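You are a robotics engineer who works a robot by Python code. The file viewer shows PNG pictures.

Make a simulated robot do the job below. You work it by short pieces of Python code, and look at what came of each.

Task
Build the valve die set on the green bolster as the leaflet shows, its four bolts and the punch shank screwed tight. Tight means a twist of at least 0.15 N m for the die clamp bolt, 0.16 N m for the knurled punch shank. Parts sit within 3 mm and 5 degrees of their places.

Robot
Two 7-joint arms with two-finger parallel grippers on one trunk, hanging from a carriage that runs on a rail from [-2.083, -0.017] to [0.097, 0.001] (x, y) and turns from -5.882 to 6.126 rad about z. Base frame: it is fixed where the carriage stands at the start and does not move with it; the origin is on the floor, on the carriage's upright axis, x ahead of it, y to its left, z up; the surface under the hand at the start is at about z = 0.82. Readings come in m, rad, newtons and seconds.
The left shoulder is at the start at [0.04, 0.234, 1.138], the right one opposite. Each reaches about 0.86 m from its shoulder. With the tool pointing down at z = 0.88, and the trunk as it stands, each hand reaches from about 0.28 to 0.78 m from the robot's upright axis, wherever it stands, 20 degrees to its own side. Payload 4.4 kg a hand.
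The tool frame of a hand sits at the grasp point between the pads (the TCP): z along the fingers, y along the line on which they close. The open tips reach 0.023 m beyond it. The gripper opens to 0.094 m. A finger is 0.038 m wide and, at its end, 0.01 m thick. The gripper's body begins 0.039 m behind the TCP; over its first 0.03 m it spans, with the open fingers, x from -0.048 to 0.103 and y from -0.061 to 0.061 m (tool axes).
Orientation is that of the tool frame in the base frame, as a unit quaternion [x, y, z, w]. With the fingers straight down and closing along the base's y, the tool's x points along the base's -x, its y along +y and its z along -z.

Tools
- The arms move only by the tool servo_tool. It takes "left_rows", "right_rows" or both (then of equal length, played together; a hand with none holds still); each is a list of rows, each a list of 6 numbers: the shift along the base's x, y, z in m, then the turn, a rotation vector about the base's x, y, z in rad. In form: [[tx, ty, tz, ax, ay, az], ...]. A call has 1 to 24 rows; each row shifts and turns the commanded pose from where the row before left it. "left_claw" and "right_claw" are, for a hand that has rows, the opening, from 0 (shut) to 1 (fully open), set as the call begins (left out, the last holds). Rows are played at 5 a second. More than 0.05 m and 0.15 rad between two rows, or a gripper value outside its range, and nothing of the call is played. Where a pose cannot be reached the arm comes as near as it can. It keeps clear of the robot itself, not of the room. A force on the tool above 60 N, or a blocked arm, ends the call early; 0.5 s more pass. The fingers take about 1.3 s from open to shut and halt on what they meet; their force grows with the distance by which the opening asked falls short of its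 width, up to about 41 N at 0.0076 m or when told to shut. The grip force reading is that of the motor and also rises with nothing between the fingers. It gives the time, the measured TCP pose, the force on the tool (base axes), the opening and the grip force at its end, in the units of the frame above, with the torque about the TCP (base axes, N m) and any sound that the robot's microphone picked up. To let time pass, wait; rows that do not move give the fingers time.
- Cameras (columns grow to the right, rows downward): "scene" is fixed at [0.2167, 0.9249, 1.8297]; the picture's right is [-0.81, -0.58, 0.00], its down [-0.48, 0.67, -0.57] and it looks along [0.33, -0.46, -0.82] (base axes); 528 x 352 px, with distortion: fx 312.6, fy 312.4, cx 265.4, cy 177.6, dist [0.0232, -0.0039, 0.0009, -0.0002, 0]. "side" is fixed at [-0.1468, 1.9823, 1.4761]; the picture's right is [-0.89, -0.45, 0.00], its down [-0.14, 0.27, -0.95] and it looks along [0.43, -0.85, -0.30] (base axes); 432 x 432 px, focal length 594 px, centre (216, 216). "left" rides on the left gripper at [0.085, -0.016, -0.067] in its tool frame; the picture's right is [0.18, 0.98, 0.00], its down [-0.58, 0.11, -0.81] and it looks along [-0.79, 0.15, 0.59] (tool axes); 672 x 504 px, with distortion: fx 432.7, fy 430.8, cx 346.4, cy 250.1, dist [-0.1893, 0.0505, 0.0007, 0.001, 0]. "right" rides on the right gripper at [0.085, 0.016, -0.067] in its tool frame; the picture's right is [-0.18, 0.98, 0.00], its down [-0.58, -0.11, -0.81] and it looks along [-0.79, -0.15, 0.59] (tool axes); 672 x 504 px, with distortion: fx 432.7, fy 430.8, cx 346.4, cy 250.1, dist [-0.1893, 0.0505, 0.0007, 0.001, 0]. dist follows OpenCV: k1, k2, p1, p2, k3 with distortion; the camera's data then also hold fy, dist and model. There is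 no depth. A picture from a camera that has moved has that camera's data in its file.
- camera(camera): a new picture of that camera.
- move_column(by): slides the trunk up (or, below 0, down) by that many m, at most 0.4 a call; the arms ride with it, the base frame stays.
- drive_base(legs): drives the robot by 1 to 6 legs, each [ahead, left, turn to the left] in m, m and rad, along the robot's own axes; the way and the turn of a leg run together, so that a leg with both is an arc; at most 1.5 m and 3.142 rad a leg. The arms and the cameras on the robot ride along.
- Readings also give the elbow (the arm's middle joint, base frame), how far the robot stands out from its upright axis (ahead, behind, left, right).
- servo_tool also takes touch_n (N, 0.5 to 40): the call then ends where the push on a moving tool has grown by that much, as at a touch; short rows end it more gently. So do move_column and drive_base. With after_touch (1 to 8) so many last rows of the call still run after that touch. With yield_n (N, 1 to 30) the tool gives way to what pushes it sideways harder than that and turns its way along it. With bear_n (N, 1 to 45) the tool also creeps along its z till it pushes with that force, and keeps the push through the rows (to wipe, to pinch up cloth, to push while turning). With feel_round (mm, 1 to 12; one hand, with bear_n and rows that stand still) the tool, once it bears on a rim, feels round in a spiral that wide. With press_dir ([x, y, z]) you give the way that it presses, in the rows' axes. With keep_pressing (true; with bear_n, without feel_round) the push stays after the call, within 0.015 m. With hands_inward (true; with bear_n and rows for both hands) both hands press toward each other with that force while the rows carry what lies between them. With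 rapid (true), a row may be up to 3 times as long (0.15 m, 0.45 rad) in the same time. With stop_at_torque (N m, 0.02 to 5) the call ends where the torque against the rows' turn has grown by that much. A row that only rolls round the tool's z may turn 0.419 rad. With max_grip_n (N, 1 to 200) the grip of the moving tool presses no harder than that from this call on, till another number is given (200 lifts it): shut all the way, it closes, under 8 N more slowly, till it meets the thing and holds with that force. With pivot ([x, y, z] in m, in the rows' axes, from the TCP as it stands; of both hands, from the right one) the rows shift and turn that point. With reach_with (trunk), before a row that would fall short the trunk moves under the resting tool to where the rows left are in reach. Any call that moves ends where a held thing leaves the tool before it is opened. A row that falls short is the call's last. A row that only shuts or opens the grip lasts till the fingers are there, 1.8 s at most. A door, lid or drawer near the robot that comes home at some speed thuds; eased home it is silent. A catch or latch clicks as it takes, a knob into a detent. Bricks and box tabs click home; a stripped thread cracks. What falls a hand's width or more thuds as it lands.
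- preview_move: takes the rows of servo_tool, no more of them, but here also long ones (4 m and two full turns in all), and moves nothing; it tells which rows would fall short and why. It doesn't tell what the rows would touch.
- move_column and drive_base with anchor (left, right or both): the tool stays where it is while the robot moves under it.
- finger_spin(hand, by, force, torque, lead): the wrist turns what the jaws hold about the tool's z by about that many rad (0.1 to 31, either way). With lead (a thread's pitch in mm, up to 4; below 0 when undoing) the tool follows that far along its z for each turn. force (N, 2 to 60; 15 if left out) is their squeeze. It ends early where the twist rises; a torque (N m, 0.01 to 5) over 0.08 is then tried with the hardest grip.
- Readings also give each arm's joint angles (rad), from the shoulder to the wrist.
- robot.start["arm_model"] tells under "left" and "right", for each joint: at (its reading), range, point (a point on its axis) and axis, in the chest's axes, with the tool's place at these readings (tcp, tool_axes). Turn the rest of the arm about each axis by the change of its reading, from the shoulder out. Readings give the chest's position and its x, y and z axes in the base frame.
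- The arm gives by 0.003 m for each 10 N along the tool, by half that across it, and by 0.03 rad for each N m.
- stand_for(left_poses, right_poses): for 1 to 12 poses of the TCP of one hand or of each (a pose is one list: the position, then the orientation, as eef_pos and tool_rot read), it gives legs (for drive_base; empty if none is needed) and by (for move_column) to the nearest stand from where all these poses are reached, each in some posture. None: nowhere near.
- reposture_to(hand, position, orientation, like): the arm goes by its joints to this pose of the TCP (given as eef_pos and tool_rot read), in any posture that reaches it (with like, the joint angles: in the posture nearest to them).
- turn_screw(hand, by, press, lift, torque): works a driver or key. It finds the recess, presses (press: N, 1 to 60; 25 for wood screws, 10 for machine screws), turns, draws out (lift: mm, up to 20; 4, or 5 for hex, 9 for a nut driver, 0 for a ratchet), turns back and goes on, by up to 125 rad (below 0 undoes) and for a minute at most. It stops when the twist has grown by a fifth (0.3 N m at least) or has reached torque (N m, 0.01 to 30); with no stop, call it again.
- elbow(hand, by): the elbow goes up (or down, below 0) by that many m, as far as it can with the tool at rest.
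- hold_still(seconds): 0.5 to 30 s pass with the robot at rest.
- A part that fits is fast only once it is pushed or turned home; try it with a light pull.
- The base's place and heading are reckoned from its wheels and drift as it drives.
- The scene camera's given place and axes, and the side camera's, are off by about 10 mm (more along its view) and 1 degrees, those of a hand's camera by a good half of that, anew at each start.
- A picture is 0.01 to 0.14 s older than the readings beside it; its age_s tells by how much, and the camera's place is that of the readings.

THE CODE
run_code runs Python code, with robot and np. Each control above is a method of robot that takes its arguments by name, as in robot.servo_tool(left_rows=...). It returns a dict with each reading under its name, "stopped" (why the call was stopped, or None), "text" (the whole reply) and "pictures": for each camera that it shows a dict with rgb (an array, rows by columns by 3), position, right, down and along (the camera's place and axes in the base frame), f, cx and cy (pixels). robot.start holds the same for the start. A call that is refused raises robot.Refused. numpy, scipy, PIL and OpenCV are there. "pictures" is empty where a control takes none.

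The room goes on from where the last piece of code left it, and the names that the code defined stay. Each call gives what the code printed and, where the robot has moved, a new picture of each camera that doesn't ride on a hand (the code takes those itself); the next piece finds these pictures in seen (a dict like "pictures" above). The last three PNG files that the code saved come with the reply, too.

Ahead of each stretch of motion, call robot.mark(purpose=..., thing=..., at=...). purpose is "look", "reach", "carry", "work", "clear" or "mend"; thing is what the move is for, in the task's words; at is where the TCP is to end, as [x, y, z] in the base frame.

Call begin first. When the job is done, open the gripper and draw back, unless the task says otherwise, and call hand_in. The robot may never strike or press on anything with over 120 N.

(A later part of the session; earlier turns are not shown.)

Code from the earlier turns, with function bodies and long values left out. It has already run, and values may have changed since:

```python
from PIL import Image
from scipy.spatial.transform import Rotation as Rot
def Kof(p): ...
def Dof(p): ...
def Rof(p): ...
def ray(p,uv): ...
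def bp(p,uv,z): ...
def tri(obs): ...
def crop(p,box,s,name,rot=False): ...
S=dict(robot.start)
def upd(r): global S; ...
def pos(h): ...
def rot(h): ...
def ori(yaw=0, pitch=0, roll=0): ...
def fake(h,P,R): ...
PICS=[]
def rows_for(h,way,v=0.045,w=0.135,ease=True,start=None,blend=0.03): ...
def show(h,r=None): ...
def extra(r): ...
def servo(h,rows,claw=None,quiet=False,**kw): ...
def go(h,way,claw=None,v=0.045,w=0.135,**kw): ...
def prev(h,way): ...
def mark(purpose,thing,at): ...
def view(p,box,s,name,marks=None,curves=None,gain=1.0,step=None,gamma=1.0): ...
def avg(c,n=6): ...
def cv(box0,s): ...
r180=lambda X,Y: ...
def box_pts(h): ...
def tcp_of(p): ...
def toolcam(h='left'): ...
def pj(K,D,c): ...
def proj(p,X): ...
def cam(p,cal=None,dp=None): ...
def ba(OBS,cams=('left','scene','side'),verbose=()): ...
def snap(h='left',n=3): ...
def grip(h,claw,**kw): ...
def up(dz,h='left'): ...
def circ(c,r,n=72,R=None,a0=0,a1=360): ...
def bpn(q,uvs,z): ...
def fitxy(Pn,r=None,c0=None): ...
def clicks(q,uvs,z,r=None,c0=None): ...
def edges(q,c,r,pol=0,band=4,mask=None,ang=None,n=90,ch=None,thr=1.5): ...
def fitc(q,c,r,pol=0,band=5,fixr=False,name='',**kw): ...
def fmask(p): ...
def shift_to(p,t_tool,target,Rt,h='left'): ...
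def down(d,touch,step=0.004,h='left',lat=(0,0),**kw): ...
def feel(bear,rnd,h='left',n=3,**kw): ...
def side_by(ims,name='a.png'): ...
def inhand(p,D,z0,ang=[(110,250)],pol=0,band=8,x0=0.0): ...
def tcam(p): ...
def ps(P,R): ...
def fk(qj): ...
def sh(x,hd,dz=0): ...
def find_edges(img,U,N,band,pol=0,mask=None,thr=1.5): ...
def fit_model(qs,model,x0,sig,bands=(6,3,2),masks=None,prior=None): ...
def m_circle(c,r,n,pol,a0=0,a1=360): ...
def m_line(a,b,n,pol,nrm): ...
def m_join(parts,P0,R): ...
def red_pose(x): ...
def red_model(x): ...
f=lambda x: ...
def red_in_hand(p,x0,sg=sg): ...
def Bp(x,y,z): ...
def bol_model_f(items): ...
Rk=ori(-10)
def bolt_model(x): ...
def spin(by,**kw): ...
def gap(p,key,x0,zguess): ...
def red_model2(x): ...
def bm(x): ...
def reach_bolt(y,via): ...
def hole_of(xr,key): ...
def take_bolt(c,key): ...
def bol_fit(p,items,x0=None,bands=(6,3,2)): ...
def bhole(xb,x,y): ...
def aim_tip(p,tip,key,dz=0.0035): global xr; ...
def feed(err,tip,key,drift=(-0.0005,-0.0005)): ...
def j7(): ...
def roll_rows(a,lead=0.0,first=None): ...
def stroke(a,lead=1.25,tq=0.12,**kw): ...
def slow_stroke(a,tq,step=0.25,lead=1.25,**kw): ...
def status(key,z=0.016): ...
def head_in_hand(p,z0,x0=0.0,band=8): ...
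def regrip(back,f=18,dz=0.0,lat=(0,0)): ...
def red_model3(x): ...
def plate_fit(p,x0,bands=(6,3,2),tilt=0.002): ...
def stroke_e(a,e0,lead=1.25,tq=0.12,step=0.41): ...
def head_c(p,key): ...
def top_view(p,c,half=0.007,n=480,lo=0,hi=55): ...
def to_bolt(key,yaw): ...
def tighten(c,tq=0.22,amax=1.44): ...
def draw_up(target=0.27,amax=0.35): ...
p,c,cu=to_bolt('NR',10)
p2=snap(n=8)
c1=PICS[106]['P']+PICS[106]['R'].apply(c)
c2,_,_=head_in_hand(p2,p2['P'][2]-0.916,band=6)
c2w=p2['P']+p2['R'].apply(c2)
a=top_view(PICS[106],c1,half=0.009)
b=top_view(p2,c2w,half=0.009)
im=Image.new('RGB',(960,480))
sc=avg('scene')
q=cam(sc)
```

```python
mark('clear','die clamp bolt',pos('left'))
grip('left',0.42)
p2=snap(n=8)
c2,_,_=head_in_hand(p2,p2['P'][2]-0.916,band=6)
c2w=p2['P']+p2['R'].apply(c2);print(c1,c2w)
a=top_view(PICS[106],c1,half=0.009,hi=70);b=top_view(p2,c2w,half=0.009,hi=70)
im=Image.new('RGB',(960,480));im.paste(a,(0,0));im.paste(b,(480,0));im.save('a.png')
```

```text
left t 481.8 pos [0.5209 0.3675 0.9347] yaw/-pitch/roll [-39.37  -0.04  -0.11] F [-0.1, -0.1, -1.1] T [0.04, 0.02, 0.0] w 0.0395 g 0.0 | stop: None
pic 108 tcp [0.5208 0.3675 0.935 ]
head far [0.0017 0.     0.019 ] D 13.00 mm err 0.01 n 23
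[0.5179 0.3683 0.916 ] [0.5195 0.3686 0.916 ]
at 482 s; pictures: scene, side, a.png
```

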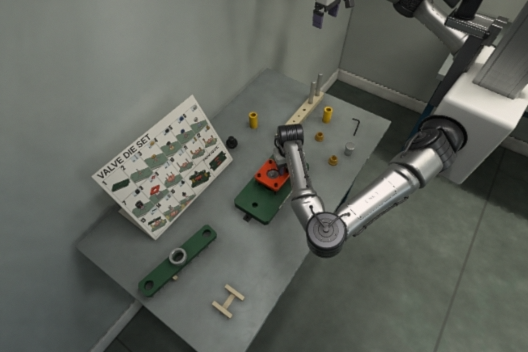

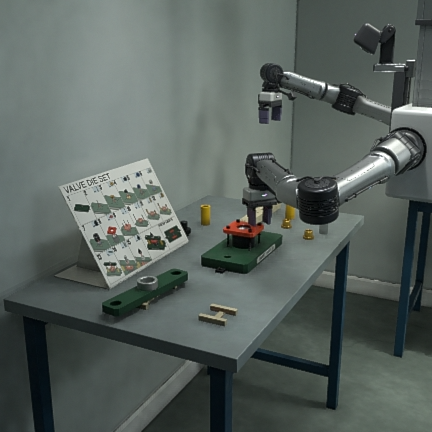

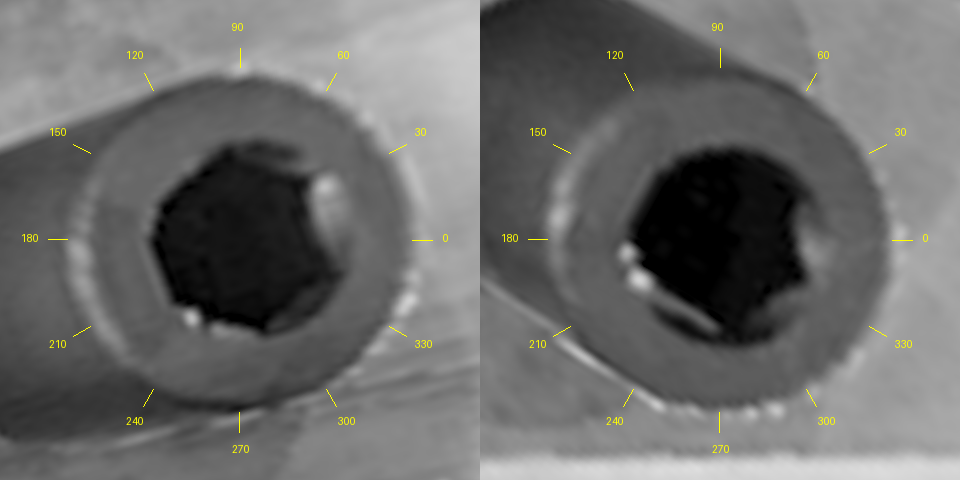

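```python
H=Bp(0.036,0.036,0.9346);Rt=ori(10)
mark('reach','die clamp bolt',H)
P0=pos('left')
go('left',[(P0+[0,0,0.014],None),(H+[0,0,0.014],Rt),(H,Rt)],v=0.02,claw=0.26)
p=snap(n=8);c,_,cu=head_in_hand(p,p['P'][2]-0.916,band=10);print(c)
view(p,(200,120,500,370),2,'a.png',curves=cu,gamma=0.6)
pFL=p;cFL=p['P']+p['R'].apply(c)
```

```text
left t 484.0 pos [0.5895 0.4416 0.9347] yaw/-pitch/roll [9.98 0.09 0.24] F [0.1, -0.4, -0.9] T [0.01, -0.02, 0.03] w 0.0244 g 0.1 | stop: None
pic 109 tcp [0.5896 0.4421 0.9344]
head far [-0.0005 -0.0016  0.0184] D 13.00 mm err 0.07 n 23
[-0.0005 -0.0016  0.0184]
at 484 s; pictures: scene, side, a.png
```

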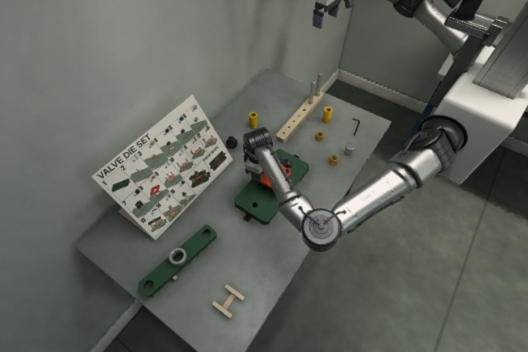

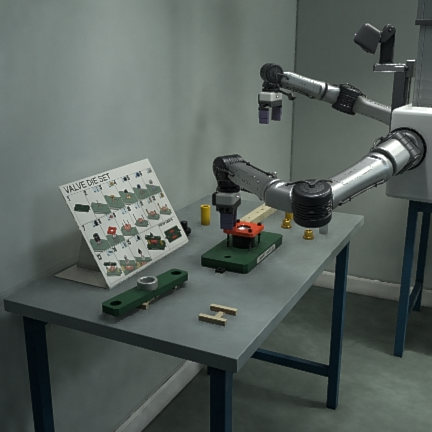

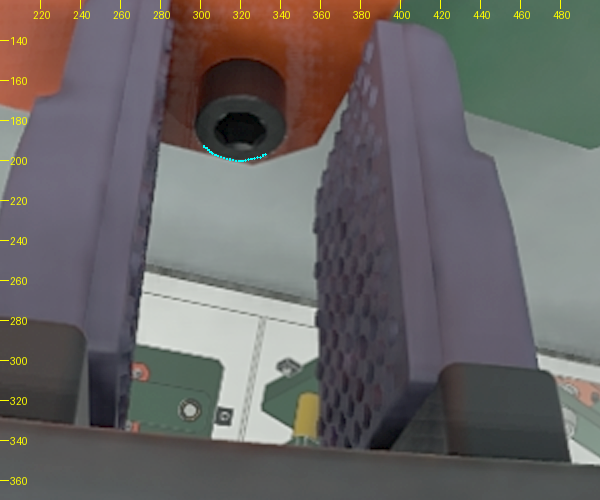

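```python
r,a=tighten(c,tq=0.24,amax=1.9)
```

```text
left t 484.9 pos [0.5897 0.4404 0.9344] yaw/-pitch/roll [9.98 0.09 0.24] F [-0.2, 1.4, 0.2] T [-0.07, -0.04, -0.02] w 0.0118 g 41.1 | stop: None
   > stopped in row 8 (left hand): the torque grew by the amount asked; the commanded pose is now the measured one
left t 486.9 pos [0.5893 0.4406 0.9344] yaw/-pitch/roll [-18.06   0.3    0.42] F [-1.4, -0.3, 1.1] T [0.0, 0.01, -0.06] w 0.0106 g 41.1 | stop: stopped in row 8 (left hand): the torque grew by the amount asked; the commanded pose is now the measured one
   turned 0.49000000000000005 j7 0.194
at 487 s; pictures: scene, side
```

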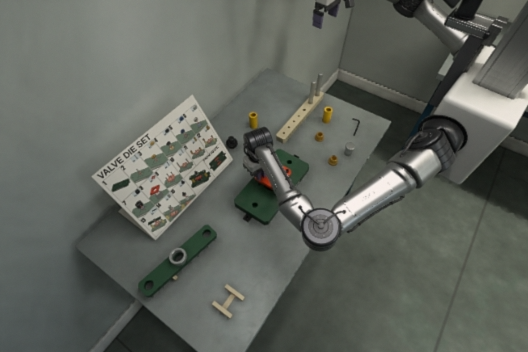

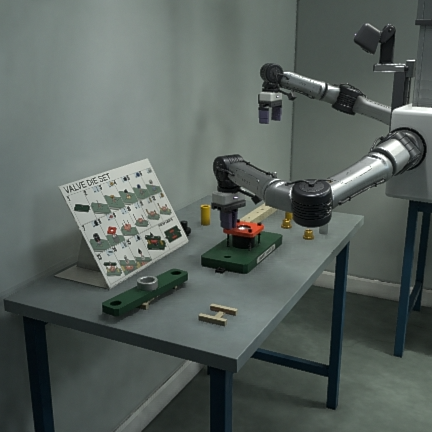

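```python
r,a=draw_up(amax=0.30)
```

```text
> stopped in row 3 (left hand): the torque grew by the amount asked; the commanded pose is now the measured one
left t 488.1 pos [0.5897 0.4405 0.9344] yaw/-pitch/roll [-21.43   0.42   0.39] F [-0.6, -0.3, -0.5] T [0.0, -0.01, 0.07] w 0.0107 g 41.1 | stop: stopped in row 3 (left hand): the torque grew by the amount asked; the commanded pose is now the measured one
   turned 0.06 j7 0.134
at 488 s; pictures: scene, side
```

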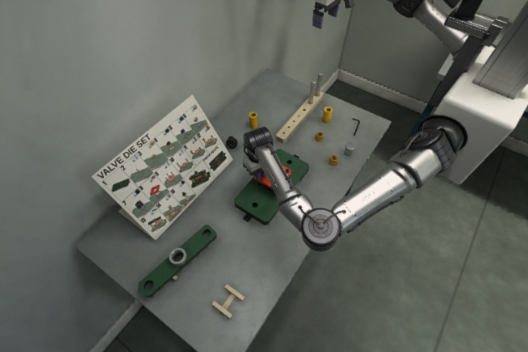

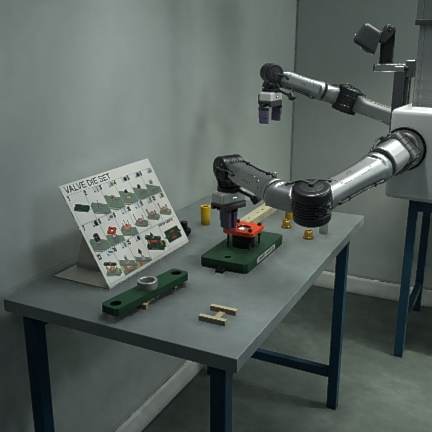

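```python
mark('clear','die clamp bolt',pos('left')+[0,0,0.03])
grip('left',0.3,quiet=True)
T=np.array([0.657,-0.042,0.997])
mark('reach','guide pillar',T)
P0=pos('left')
L=rows_for('left',[(P0+[0,0,0.03],None),(P0+[0.01,-0.07,0.075],None),(T+[0,0.03,0.012],Rk),(T,Rk)])
n=len(L);print(n)
Pr=pos('right');Tr=np.array([0.62,-0.40,1.17]);d=Tr-Pr
m=9;wts=np.r_[0.6,np.ones(m-2),0.4];wts/=wts.sum()
Rr=[[*(d*w),0,0,-0.15*w] for w in wts]+[[0]*6]*(n-m)
r=upd(robot.servo_tool(left_rows=L,right_rows=Rr,left_claw=0.45));extra(r);show('left');show('right')
p=snap(n=5);view(p,(0,0,672,504),1.5,'a.png',gamma=0.8)
```

```text
13
left t 492.1 pos [ 0.6563 -0.0426  0.9968] yaw/-pitch/roll [-10.21   0.13   0.22] F [0.4, 0.5, 0.1] T [0.0, 0.01, -0.06] w 0.0426 g 0.1 | stop: None
right t 492.1 pos [ 0.6212 -0.4006  1.1694] yaw/-pitch/roll [-13.21  -0.13  -0.1 ] F [0.0, 0.2, 1.2] T [-0.03, 0.0, -0.01] w 0.0939 g 0.0 | stop: None
pic 110 tcp [ 0.6569 -0.0428  0.9964]
at 492 s; pictures: scene, side, a.png
```

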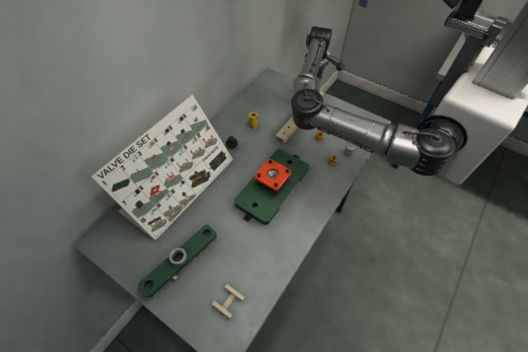

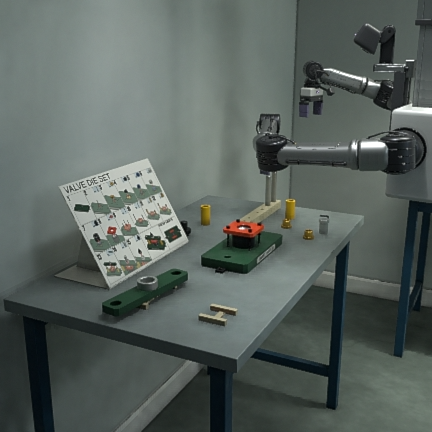

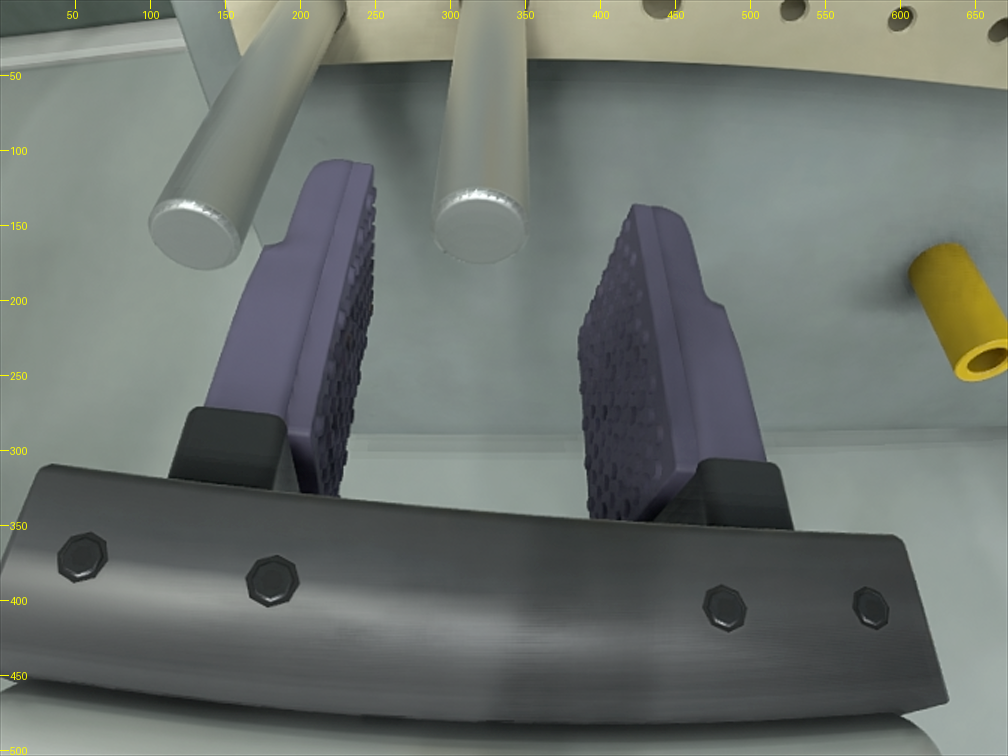

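```python
view(p,(80,0,380,200),3.3,'a.png',gamma=1.0)
```

```text
at 492 s; pictures: a.png
```

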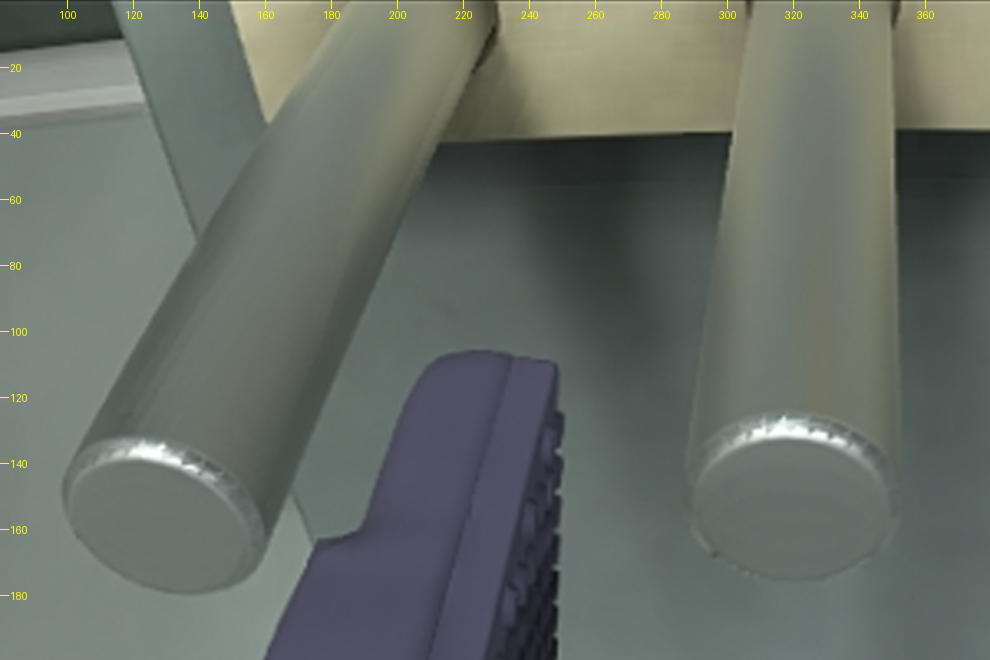

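```python
def cyl_model(C,spans,arcs=(),sgn=1):
    """x=[x,y,ztop,r,tx,ty]; spans: (depth0,depth1) below the top; arcs: (depth,dr,a0,a1,pol) angles from the far direction. sgn=-1 in the tool frame"""
    def model(x):
        R=Rot.from_rotvec([x[4],x[5],0]);Cl=R.inv().apply(C-x[:3]);az=np.arctan2(Cl[1],Cl[0]);da=np.arccos(x[3]/np.hypot(Cl[0],Cl[1]))
        parts=[]
        for s in(1,-1):
            n=np.array([np.cos(az+s*da),np.sin(az+s*da),0])
            for d0,d1 in spans: parts.append(m_line(x[3]*n-[0,0,sgn*d0],x[3]*n-[0,0,sgn*d1],30,0,n))
        for d,dr,a0,a1,pol in arcs:
            parts.append(m_circle([0,0,-sgn*d],x[3]+dr,24,pol,np.degrees(az)+180+a0,np.degrees(az)+180+a1))
        return m_join(parts,x[:3],R)
    return model
q=cam(p);cur=[];PIL_={}
for nm,y in(('pil1',-0.043),('pil2',-0.103)):
    md=cyl_model(q['position'],[(0.002,0.105)],[(0.0005,-0.0003,-70,70,0)])
    x,E=fit_model([q],md,[0.657,y,0.965,0.01,0,0],[0.003,0.003,0.004,0.00001,0.01,0.01],bands=(8,4,2,2),masks=[fmask(p)])
    print(nm,x[:4],np.degrees(x[4:]));cur.append(proj(q,md(x)[0]));PIL_[nm]=x
view(p,(80,0,380,200),3.3,'a.png',curves=cur)
```

```text
edges 82 median px 0.2 out 3
pil1 [ 0.6569 -0.0448  0.9652  0.01  ] [-0.0747 -0.3377]
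edges 78 median px 0.02 out 1
pil2 [ 0.6582 -0.1053  0.9646  0.01  ] [ 0.0341 -0.2612]
at 492 s; pictures: a.png
```

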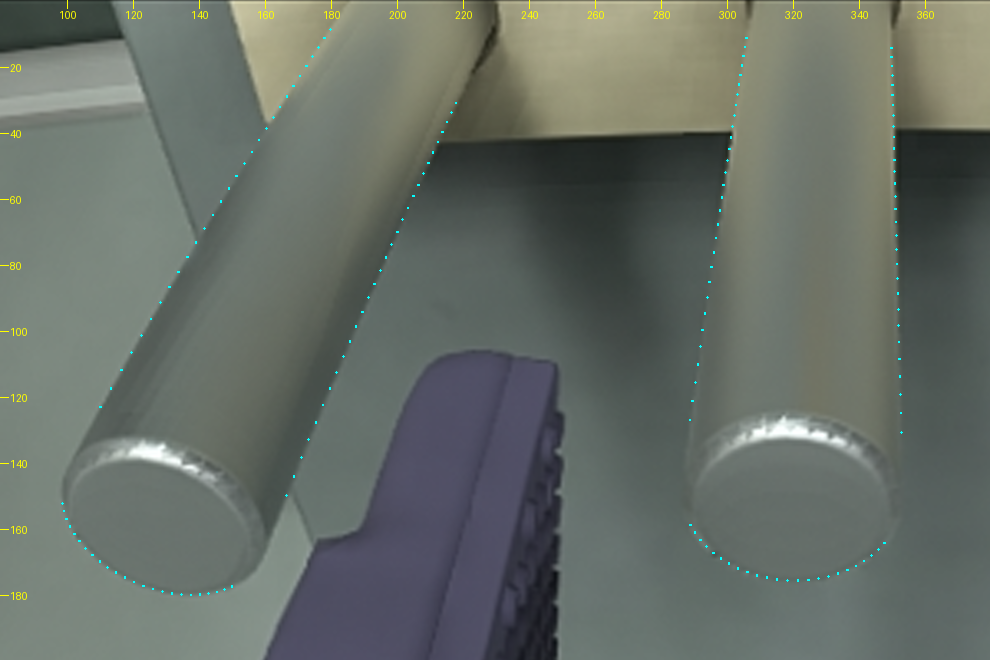

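```python
G=np.array([0.6573,-0.0448,0.937]);mark('reach','guide pillar',G)
go('left',[(G+(pos('left')-p['P']),Rk)],v=0.02)
p=snap(n=5)
def held_cyl(p,ztop,L,r=0.01,spans=None,arcs=(),sigz=0.001,bands=(8,4,2,2),x0=None,sigt=0.02):
    tc=tcam(p);md=cyl_model(tc['position'],spans or [(0.05,L)],arcs,sgn=-1)
    x,E=fit_model([tc],md,[0,0,ztop,r,0,0] if x0 is None else x0,[0.002,0.002,sigz,0.00001,sigt,sigt],bands=bands,masks=[fmask(p)])
    Rr=Rot.from_rotvec([x[4],x[5],0]);tip=x[:3]+Rr.apply([0,0,L]);print('top',x[:3],'tilt',np.degrees(x[4:]),'tip',tip)
    return x,tip,Rr,[proj(tc,md(x)[0])]
x,tip,Rr,cu=held_cyl(p,p['P'][2]-0.965,0.144,spans=[(0.002,0.11)])
view(p,(180,0,500,360),2.5,'a.png',curves=cu)
```

```text
left t 493.4 pos [ 0.6567 -0.0451  0.9383] yaw/-pitch/roll [-10.33  -0.25  -0.21] F [-0.3, -0.1, -0.4] T [-0.02, 0.01, -0.04] w 0.0426 g 0.0 | stop: None
pic 111 tcp [ 0.6564 -0.0449  0.9382]
edges 58 median px 0.17 out 2
top [-0.0012 -0.0012 -0.0268] tilt [-0.1842  0.3285] tip [-0.0003 -0.0007  0.1172]
at 493 s; pictures: scene, side, a.png
```

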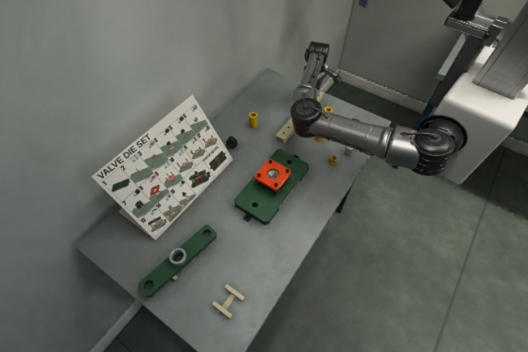

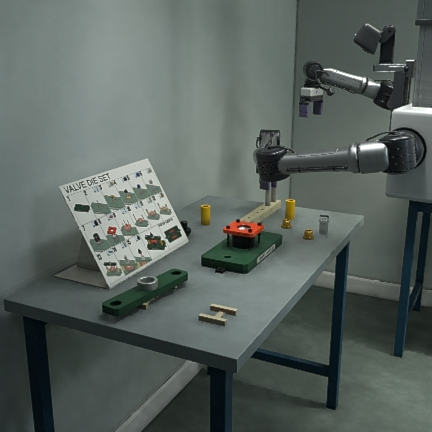

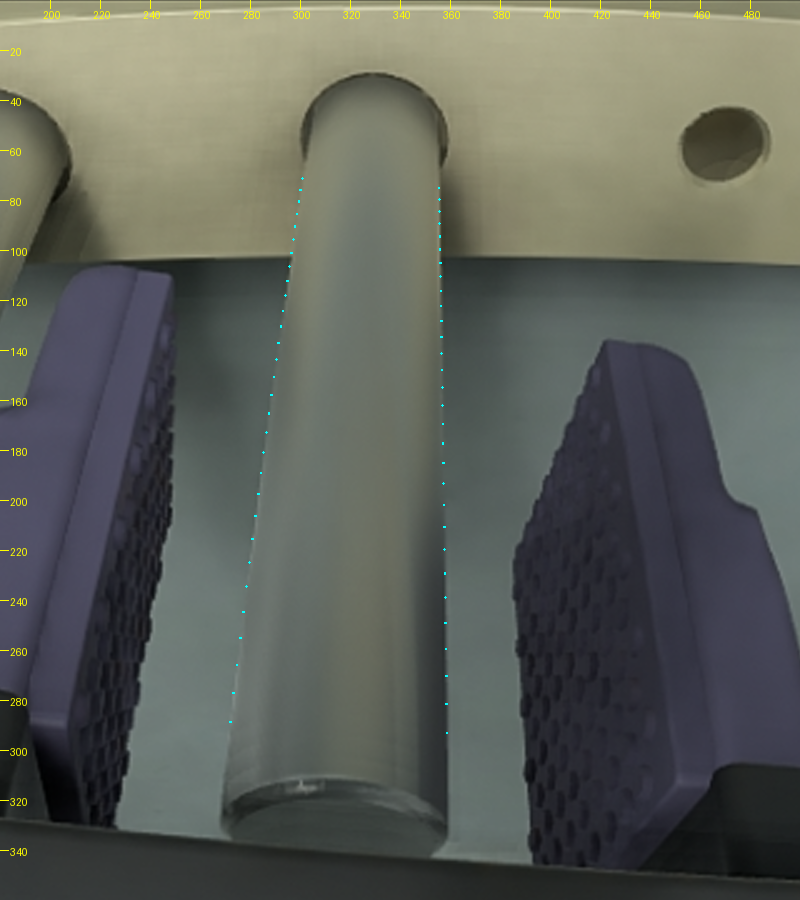

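```python
d=rot('left').apply([-0.0005,-0.001,0])
servo('left',[[*d,0,0,0]],claw=0,quiet=True);grip('left',0)
zg=pos('left')[2];print('zg',zg)
hR=Bp(0,-0.115,0.8508);print(hR)
T=np.array([hR[0],hR[1],zg+0.039]);mark('carry','guide pillar',[hR[0],hR[1],zg+0.005])
P0=pos('left')
go('left',[(P0+[0,0,0.04],None)],v=0.015,touch_n=20)
```

```text
left t 494.7 pos [ 0.6557 -0.045   0.9382] yaw/-pitch/roll [-9.98 -0.24 -0.09] F [-0.1, 0.1, -0.4] T [0.02, -0.06, 0.0] w 0.0196 g 40.9 | stop: None
zg 0.9382
[0.5549 0.29   0.8508]
left t 496.7 pos [ 0.6575 -0.0454  0.9784] yaw/-pitch/roll [-9.98 -0.13 -0.22] F [0.6, -0.3, -3.7] T [0.02, 0.03, 0.05] w 0.0196 g 41.3 | stop: None
at 497 s; pictures: scene, side
```

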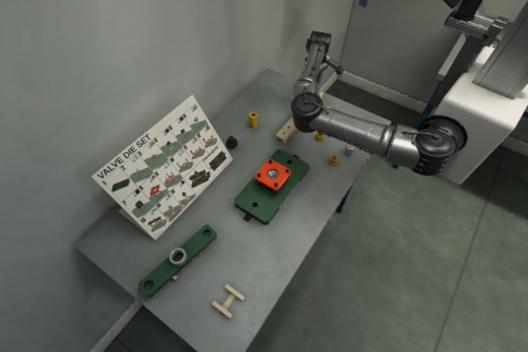

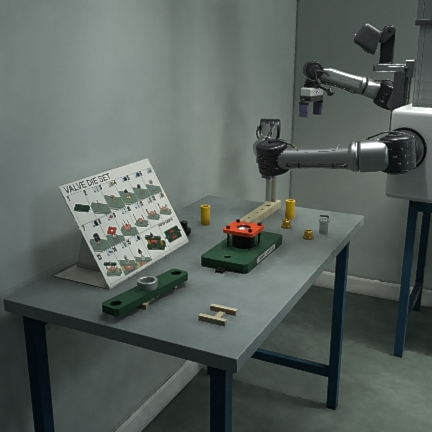

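```python
p=snap(n=5)
x,tip,Rr,cu=held_cyl(p,zg-0.965,0.144,spans=[(0.055,0.135)])
tc=tcam(p);cu.append(proj(tc,circ(tip,0.01,40)))
view(p,(230,0,430,150),5,'a.png',curves=cu)
```

```text
pic 112 tcp [ 0.6575 -0.0448  0.9784]
edges 52 median px 0.19 out 3
top [-0.0009  0.0001 -0.0268] tilt [0.0977 0.4201] tip [ 0.0001 -0.0001  0.1172]
at 497 s; pictures: a.png
```

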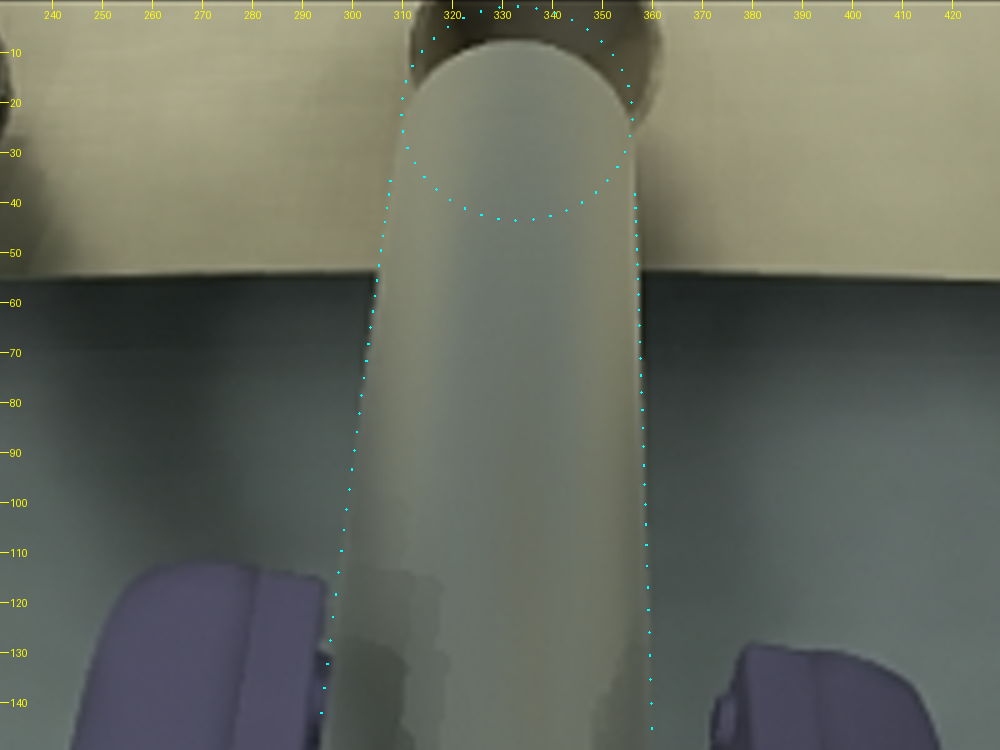

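```python
T=np.array([hR[0],hR[1],0.973]);P0=pos('left')
go('left',[(P0+[-0.005,0.02,0.012],None),(T+[0.006,-0.02,0.017],Rk),(T,Rk)])
p=snap(n=5)
x,tip,Rr,cu=held_cyl(p,zg-0.965,0.140,spans=[(0.055,0.13)])
q=cam(p);cu.append(proj(q,circ(Bp(0,-0.115,0.8497),0.0102,40)))
view(p,(0,0,672,300),1.5,'a.png',curves=cu)
view(p,(270,0,400,80),7,'b.png',curves=cu)
```

```text
left t 499.2 pos [0.5561 0.2903 0.9697] yaw/-pitch/roll [-9.98  0.    0.  ] F [0.1, -1.1, -3.4] T [0.02, 0.01, -0.03] w 0.0196 g 41.2 | stop: None
pic 113 tcp [0.556  0.2898 0.9696]
edges 55 median px 0.18 out 1
top [-0.0004 -0.0001 -0.0268] tilt [-0.0106  0.0606] tip [-0.0003 -0.0001  0.1132]
at 499 s; pictures: scene, side, a.png, b.png
```

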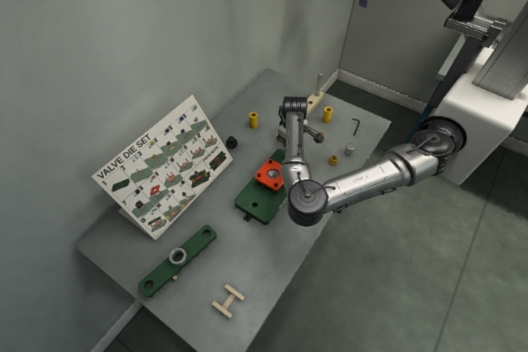

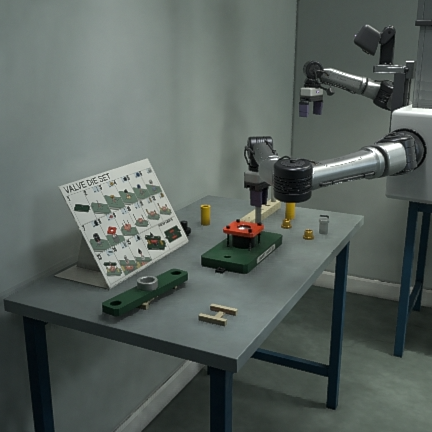

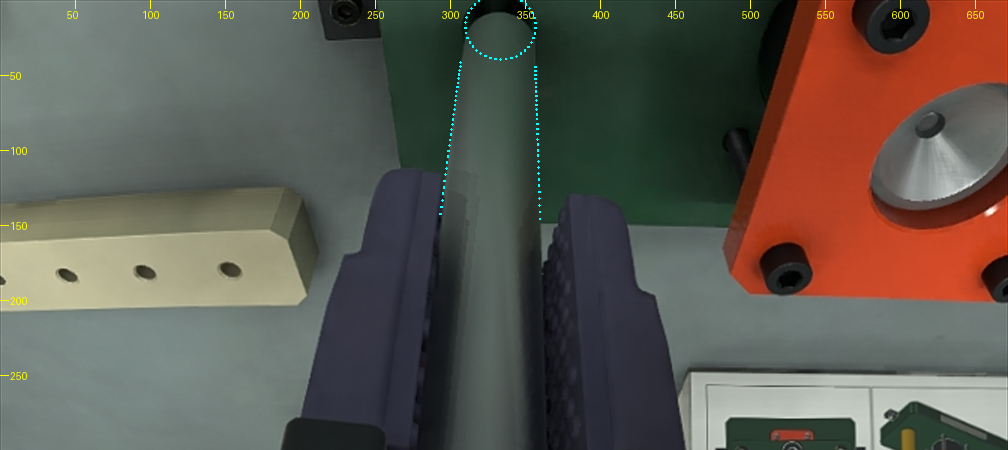

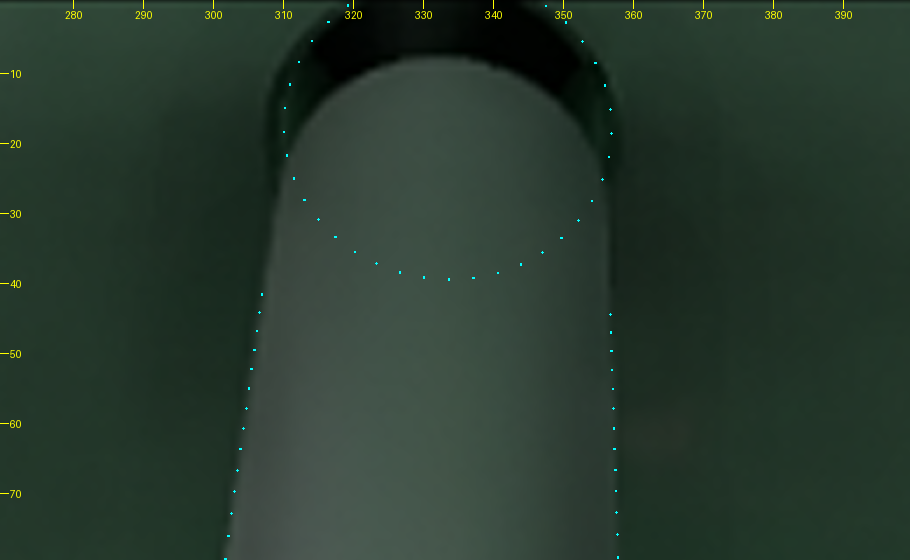

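```python
xb,E=bol_fit(p,[('far',-0.105,-0.055),('right',0.015,0.05)])
Rb=Rot.from_euler('z',xb[3]);hh=xb[:3]+Rb.apply([0,-0.115,0]);print(hh)
c,rr,E2=fitc(q,[*hh[:2],0.8508],0.0113,pol=1,band=3,ang=[(75,150),(200,280)],fixr=False,name='hole')
print('tip',p['P']+p['R'].apply(tip))
view(p,(230,0,500,170),3.6,'a.png',curves=[E,E2],gamma=0.7)
```

```text
edges 27 median px 0.2 out 0
bolster [0.5542 0.4047 0.8508] 0.3795048526912299
[0.555  0.2897 0.8508]
hole [0.5556 0.2896 0.8508] D 22.31 mm err 0.08 n 30
tip [0.5562 0.2898 0.8564]
at 499 s; pictures: a.png
```

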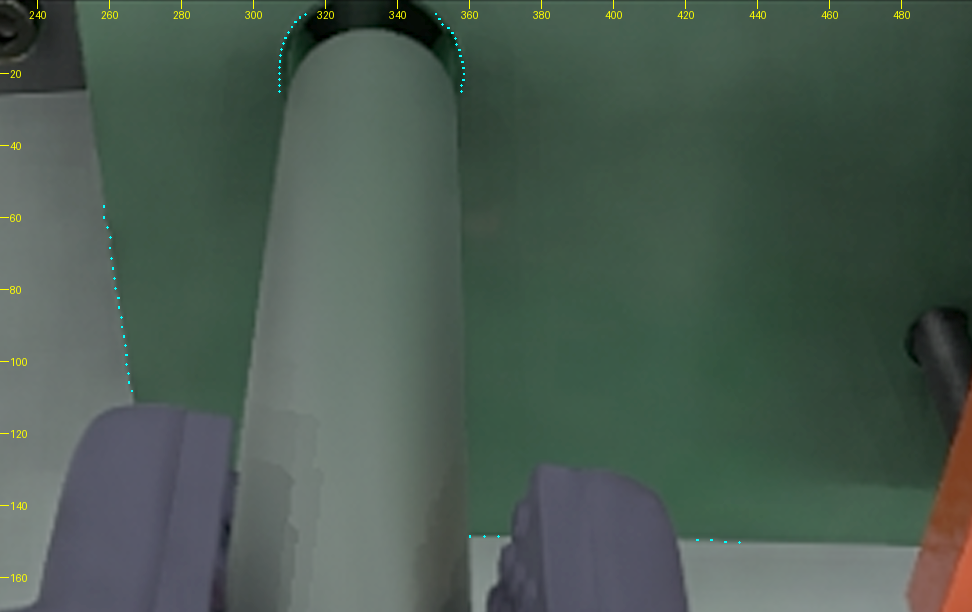

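```python
r=down(0.038,12,lat=(-0.0009,-0.0001))
print('tip z',pos('left')[2]-0.1132)
```

```text
> stopped in row 10 (left hand): the force on the tool changed by as much as was asked; the commanded pose now lies on the row's line, as far along as the tool got
left t 502.0 pos [0.555  0.2904 0.9382] yaw/-pitch/roll [-9.87 -0.01 -0.11] F [0.3, -0.8, -2.3] T [-0.05, 0.0, -0.01] w 0.0196 g 41.0 | stop: stopped in row 10 (left hand): the force on the tool changed by as much as was asked; the commanded pose now lies on the row's line, as far along as the tool got
tip z 0.8250000000000001
at 502 s; pictures: scene, side
```

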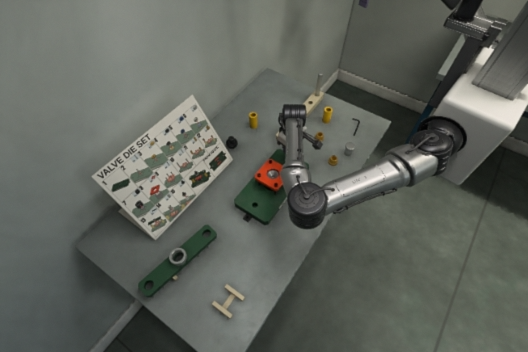

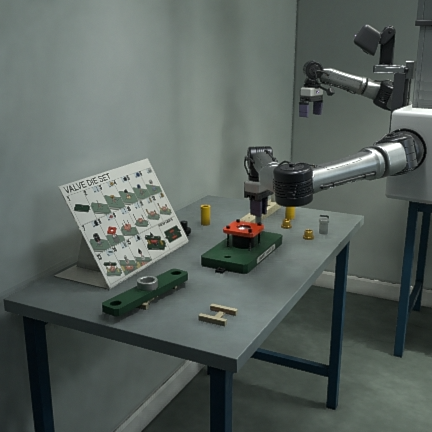

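```python
mark('work','guide pillar',pos('left'))
r=down(0.009,24,step=0.003)
p=snap(n=5)
view(p,(180,0,500,360),2.5,'a.png',gamma=0.7)
```

```text
left t 502.9 pos [0.5547 0.2906 0.9382] yaw/-pitch/roll [-9.98 -0.25 -0.21] F [-2.4, -2.3, 16.1] T [0.02, 0.11, 0.05] w 0.0196 g 41.8 | stop: None
pic 114 tcp [0.5551 0.2904 0.939 ]
at 503 s; pictures: scene, side, a.png
```

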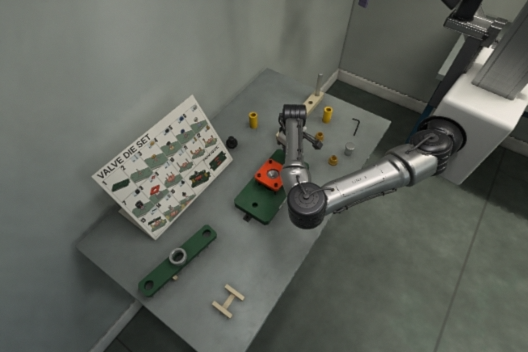

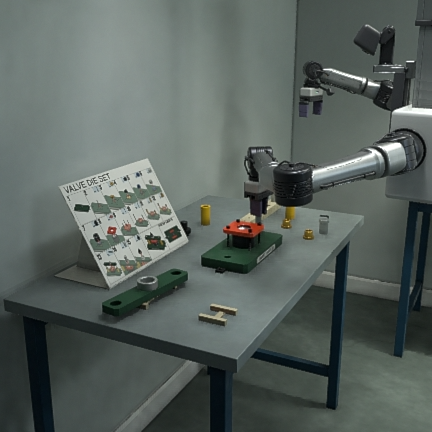

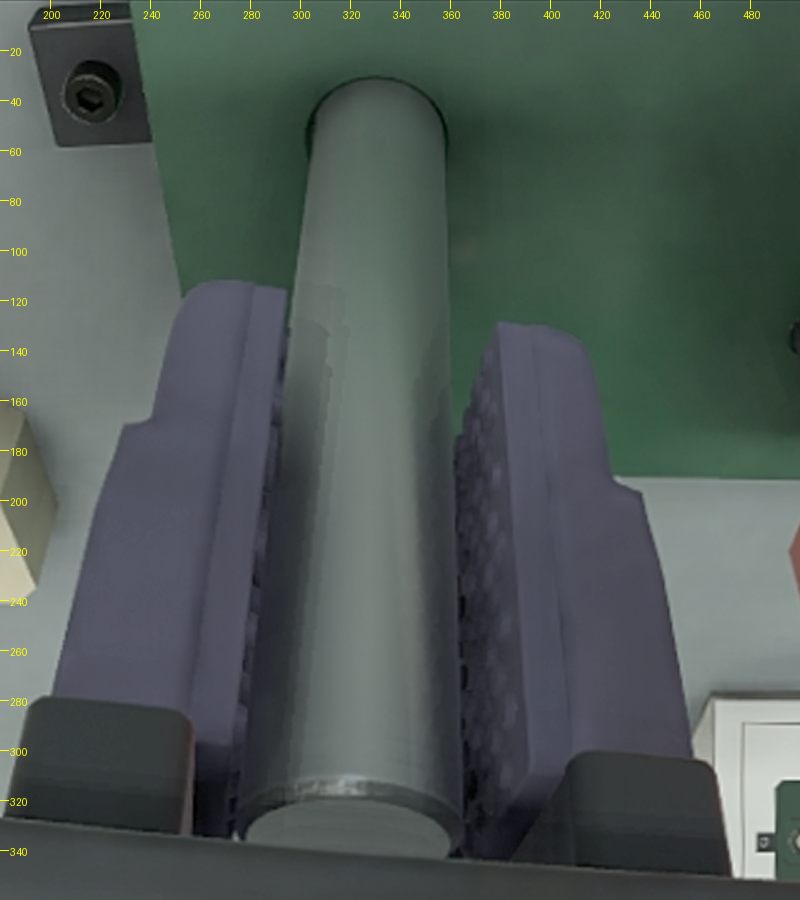

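```python
mark('clear','guide pillar',pos('left')+[0,0,0.06])
servo('left',[[0,0,0.008,0,0,0]],claw=0.45,quiet=True);grip('left',0.45)
G=np.array([0.6577,-0.1053,0.937]);mark('reach','guide pillar',G)
P0=pos('left')
go('left',[(P0+[0,0,0.062],None),(P0+[0.01,-0.035,0.07],None),(G+[-0.005,0.02,0.07],Rk),(G+[0,0,0.06],Rk),(G+[0,0,0.03],Rk),(G,Rk)],v=0.04)
p=snap(n=5)
x,tip,Rr,cu=held_cyl(p,p['P'][2]-0.965,0.14,spans=[(0.002,0.11)])
view(p,(180,0,500,360),2,'a.png',curves=cu)
```

```text
left t 504.0 pos [0.553  0.29   0.9374] yaw/-pitch/roll [-9.76  0.    0.  ] F [0.2, -0.3, 0.0] T [-0.01, 0.01, 0.01] w 0.0427 g 0.1 | stop: None
left t 507.5 pos [ 0.6592 -0.1057  0.9371] yaw/-pitch/roll [-10.44   0.24   0.09] F [0.2, -0.3, 0.0] T [0.02, 0.03, 0.0] w 0.0427 g 0.1 | stop: None
pic 115 tcp [ 0.659  -0.1065  0.9366]
edges 59 median px 0.19 out 1
top [ 0.0005  0.0018 -0.0284] tilt [0.2059 0.17  ] tip [0.0009 0.0013 0.1116]
at 507 s; pictures: scene, side, a.png
```

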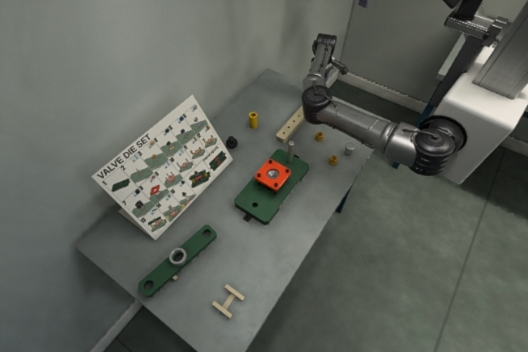

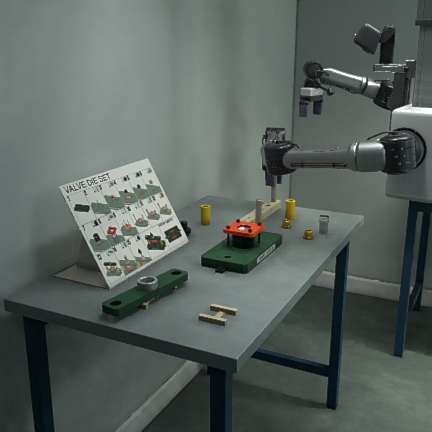

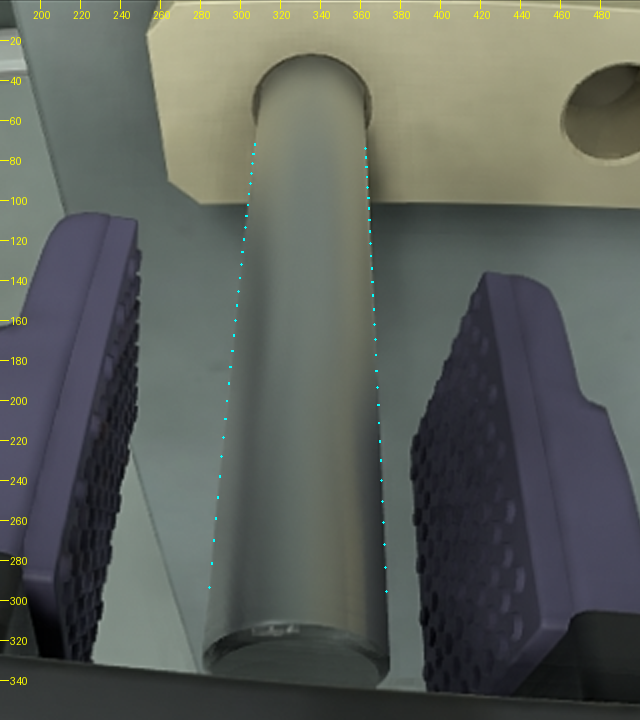

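```python
d=rot('left').apply([0.0006,0.0016,0])
servo('left',[[*d,0,0,0]],claw=0,quiet=True);grip('left',0)
zg=(pos('left')[2]+p['P'][2])/2
hL=Bp(0,0.115,0.8508);print(hL,zg)
T=np.array([hL[0],hL[1],zg+0.036]);mark('carry','guide pillar',[hL[0],hL[1],zg+0.001])
P0=pos('left')
r=go('left',[(P0+[0,0,0.034],None)],v=0.015,touch_n=20)
assert not r['stopped'] and S['left_contact_force'][2]<-2.5
P0=pos('left')
go('left',[(P0+[0,0.012,0.02],None),((0.625,0.29,1.055),Rk),(T+[0.012,-0.04,0.08],Rk),(T+[0,0,0.04],Rk),(T,Rk)])
p=snap(n=5)
x,tip,Rr,cu=held_cyl(p,zg-0.965,0.140,spans=[(0.055,0.13)])
q=cam(p);cu.append(proj(q,circ(Bp(0,0.115,0.8508),0.0112,40)))
view(p,(0,0,672,300),1.5,'a.png',curves=cu)
view(p,(270,0,400,80),7,'b.png',curves=cu)
```

```text
left t 508.8 pos [ 0.6586 -0.1037  0.9357] yaw/-pitch/roll [-10.44   0.11  -0.01] F [0.1, -0.8, 0.1] T [-0.05, 0.05, -0.02] w 0.02 g 41.0 | stop: None
[0.5533 0.52   0.8508] 0.9361565768319873
left t 510.6 pos [ 0.6586 -0.1019  0.971 ] yaw/-pitch/roll [-10.44   0.12   0.1 ] F [-0.6, 0.5, -3.7] T [0.01, 0.0, -0.01] w 0.02 g 40.6 | stop: None
left t 514.4 pos [0.5549 0.5187 0.974 ] yaw/-pitch/roll [-9.87 -0.11  0.01] F [-0.1, -0.8, -3.6] T [0.0, -0.02, -0.03] w 0.02 g 41.5 | stop: None
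pic 116 tcp [0.5545 0.5192 0.9739]
edges 55 median px 0.19 out 0
top [-0.0001  0.     -0.0288] tilt [ 0.0689 -0.0448] tip [-0.0002 -0.0001  0.1112]
at 514 s; pictures: scene, side, a.png, b.png
```

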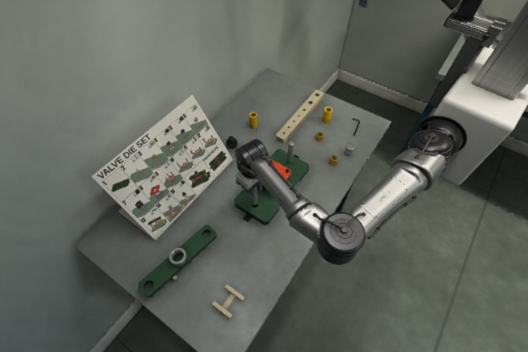

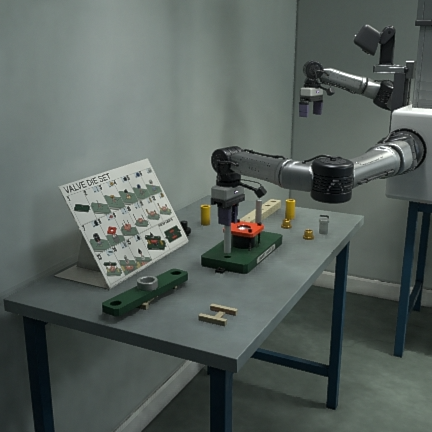

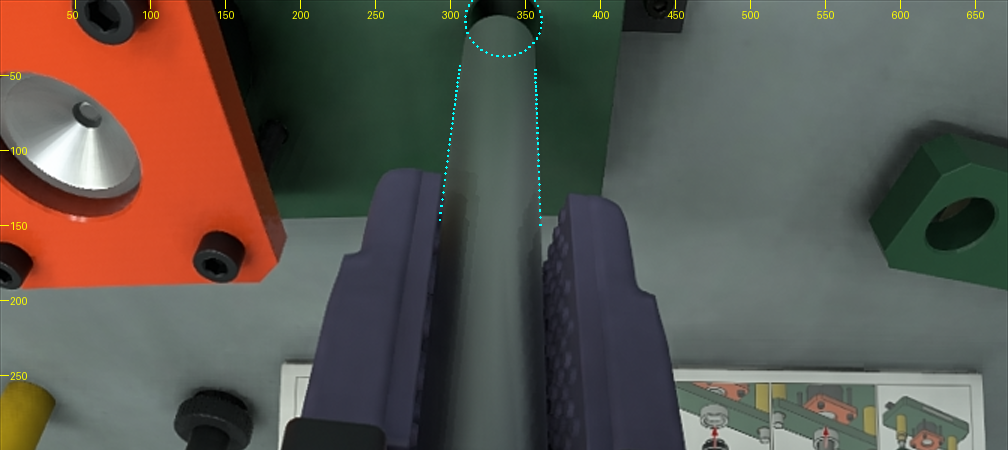

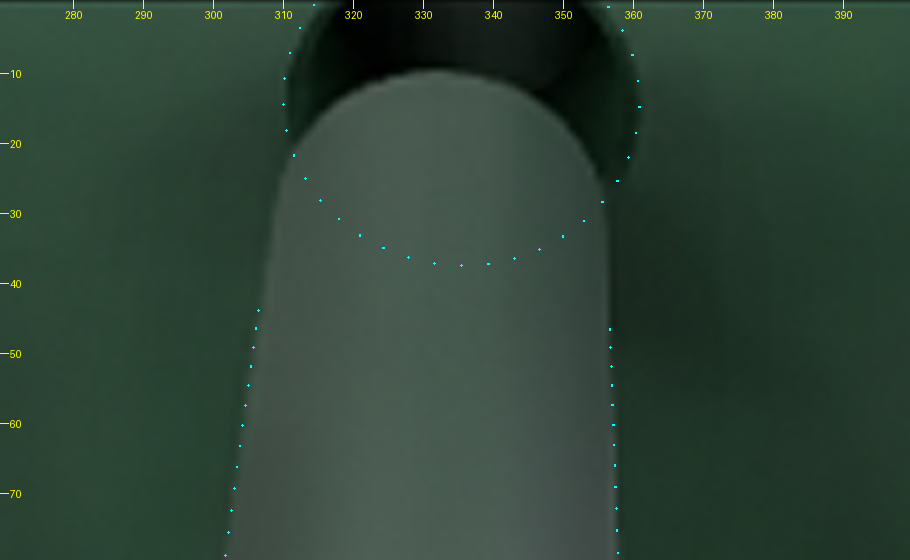

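```python
xb,E=bol_fit(p,[('far',0.055,0.075),('far',0.132,0.148),('left',0.015,0.05)])
Rb=Rot.from_euler('z',xb[3]);hh=xb[:3]+Rb.apply([0,0.115,0]);print(hh)
c,rr,E2=fitc(q,[*hh[:2],0.8508],0.0112,pol=1,band=3,ang=[(55,150),(200,290)],fixr=True,name='hole')
tw=p['P']+p['R'].apply(tip);print('tip',tw)
lat=((hh+c)/2-tw)[:2];print(lat)
assert np.linalg.norm(lat)<0.003 and np.linalg.norm((hh-c)[:2])<0.0012
r=down(0.046,20,lat=lat)
print('tip z',pos('left')[2]-tip[2])
```

```text
edges 27 median px 0.15 out 0
bolster [0.5544 0.4051 0.8508] 0.4233311446522238
[0.5535 0.5201 0.8508]
hole [0.554  0.52   0.8508] D 22.40 mm err 0.08 n 27
tip [0.5548 0.5189 0.8627]
[-0.0011  0.0011]
   > stopped in row 12 (left hand): the force on the tool changed by as much as was asked; the commanded pose now lies on the row's line, as far along as the tool got
left t 517.6 pos [0.552  0.5208 0.9372] yaw/-pitch/roll [-9.98  0.11 -0.01] F [0.4, 1.2, -3.1] T [0.1, -0.07, 0.0] w 0.02 g 40.9 | stop: stopped in row 12 (left hand): the force on the tool changed by as much as was asked; the commanded pose now lies on the row's line, as far along as the tool got
tip z 0.8260435890072608
at 518 s; pictures: scene, side
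```

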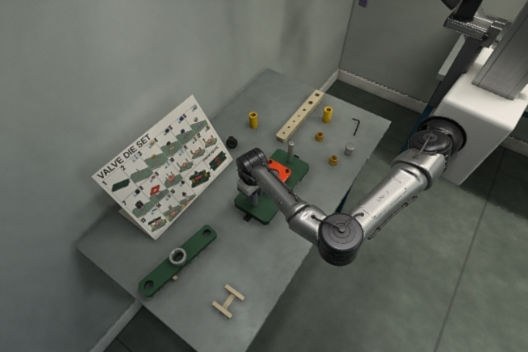

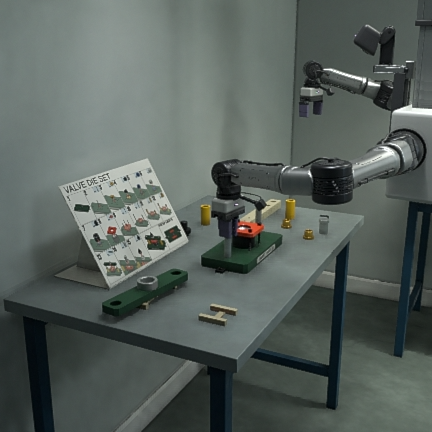

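```python
mark('clear','guide pillar',pos('left')+[0,0,0.06])
grip('left',0.55,quiet=True)
T=np.array([0.798,0.195,0.922]);mark('reach','spring',T)
P0=pos('left')
go('left',[(P0+[0,0,0.06],None),(P0+[0.035,-0.035,0.07],None),(T+[-0.015,0.02,0.04],Rk),(T,Rk)])
p=snap(n=5);view(p,(0,0,672,360),1.5,'a.png',gamma=0.8)
```

```text
left t 521.6 pos [0.7986 0.1944 0.9219] yaw/-pitch/roll [-9.98  0.11 -0.01] F [0.0, 0.3, 0.0] T [0.03, -0.03, -0.01] w 0.0516 g 0.0 | stop: None
pic 117 tcp [0.7988 0.1935 0.9226]
at 522 s; pictures: scene, side, a.png
```

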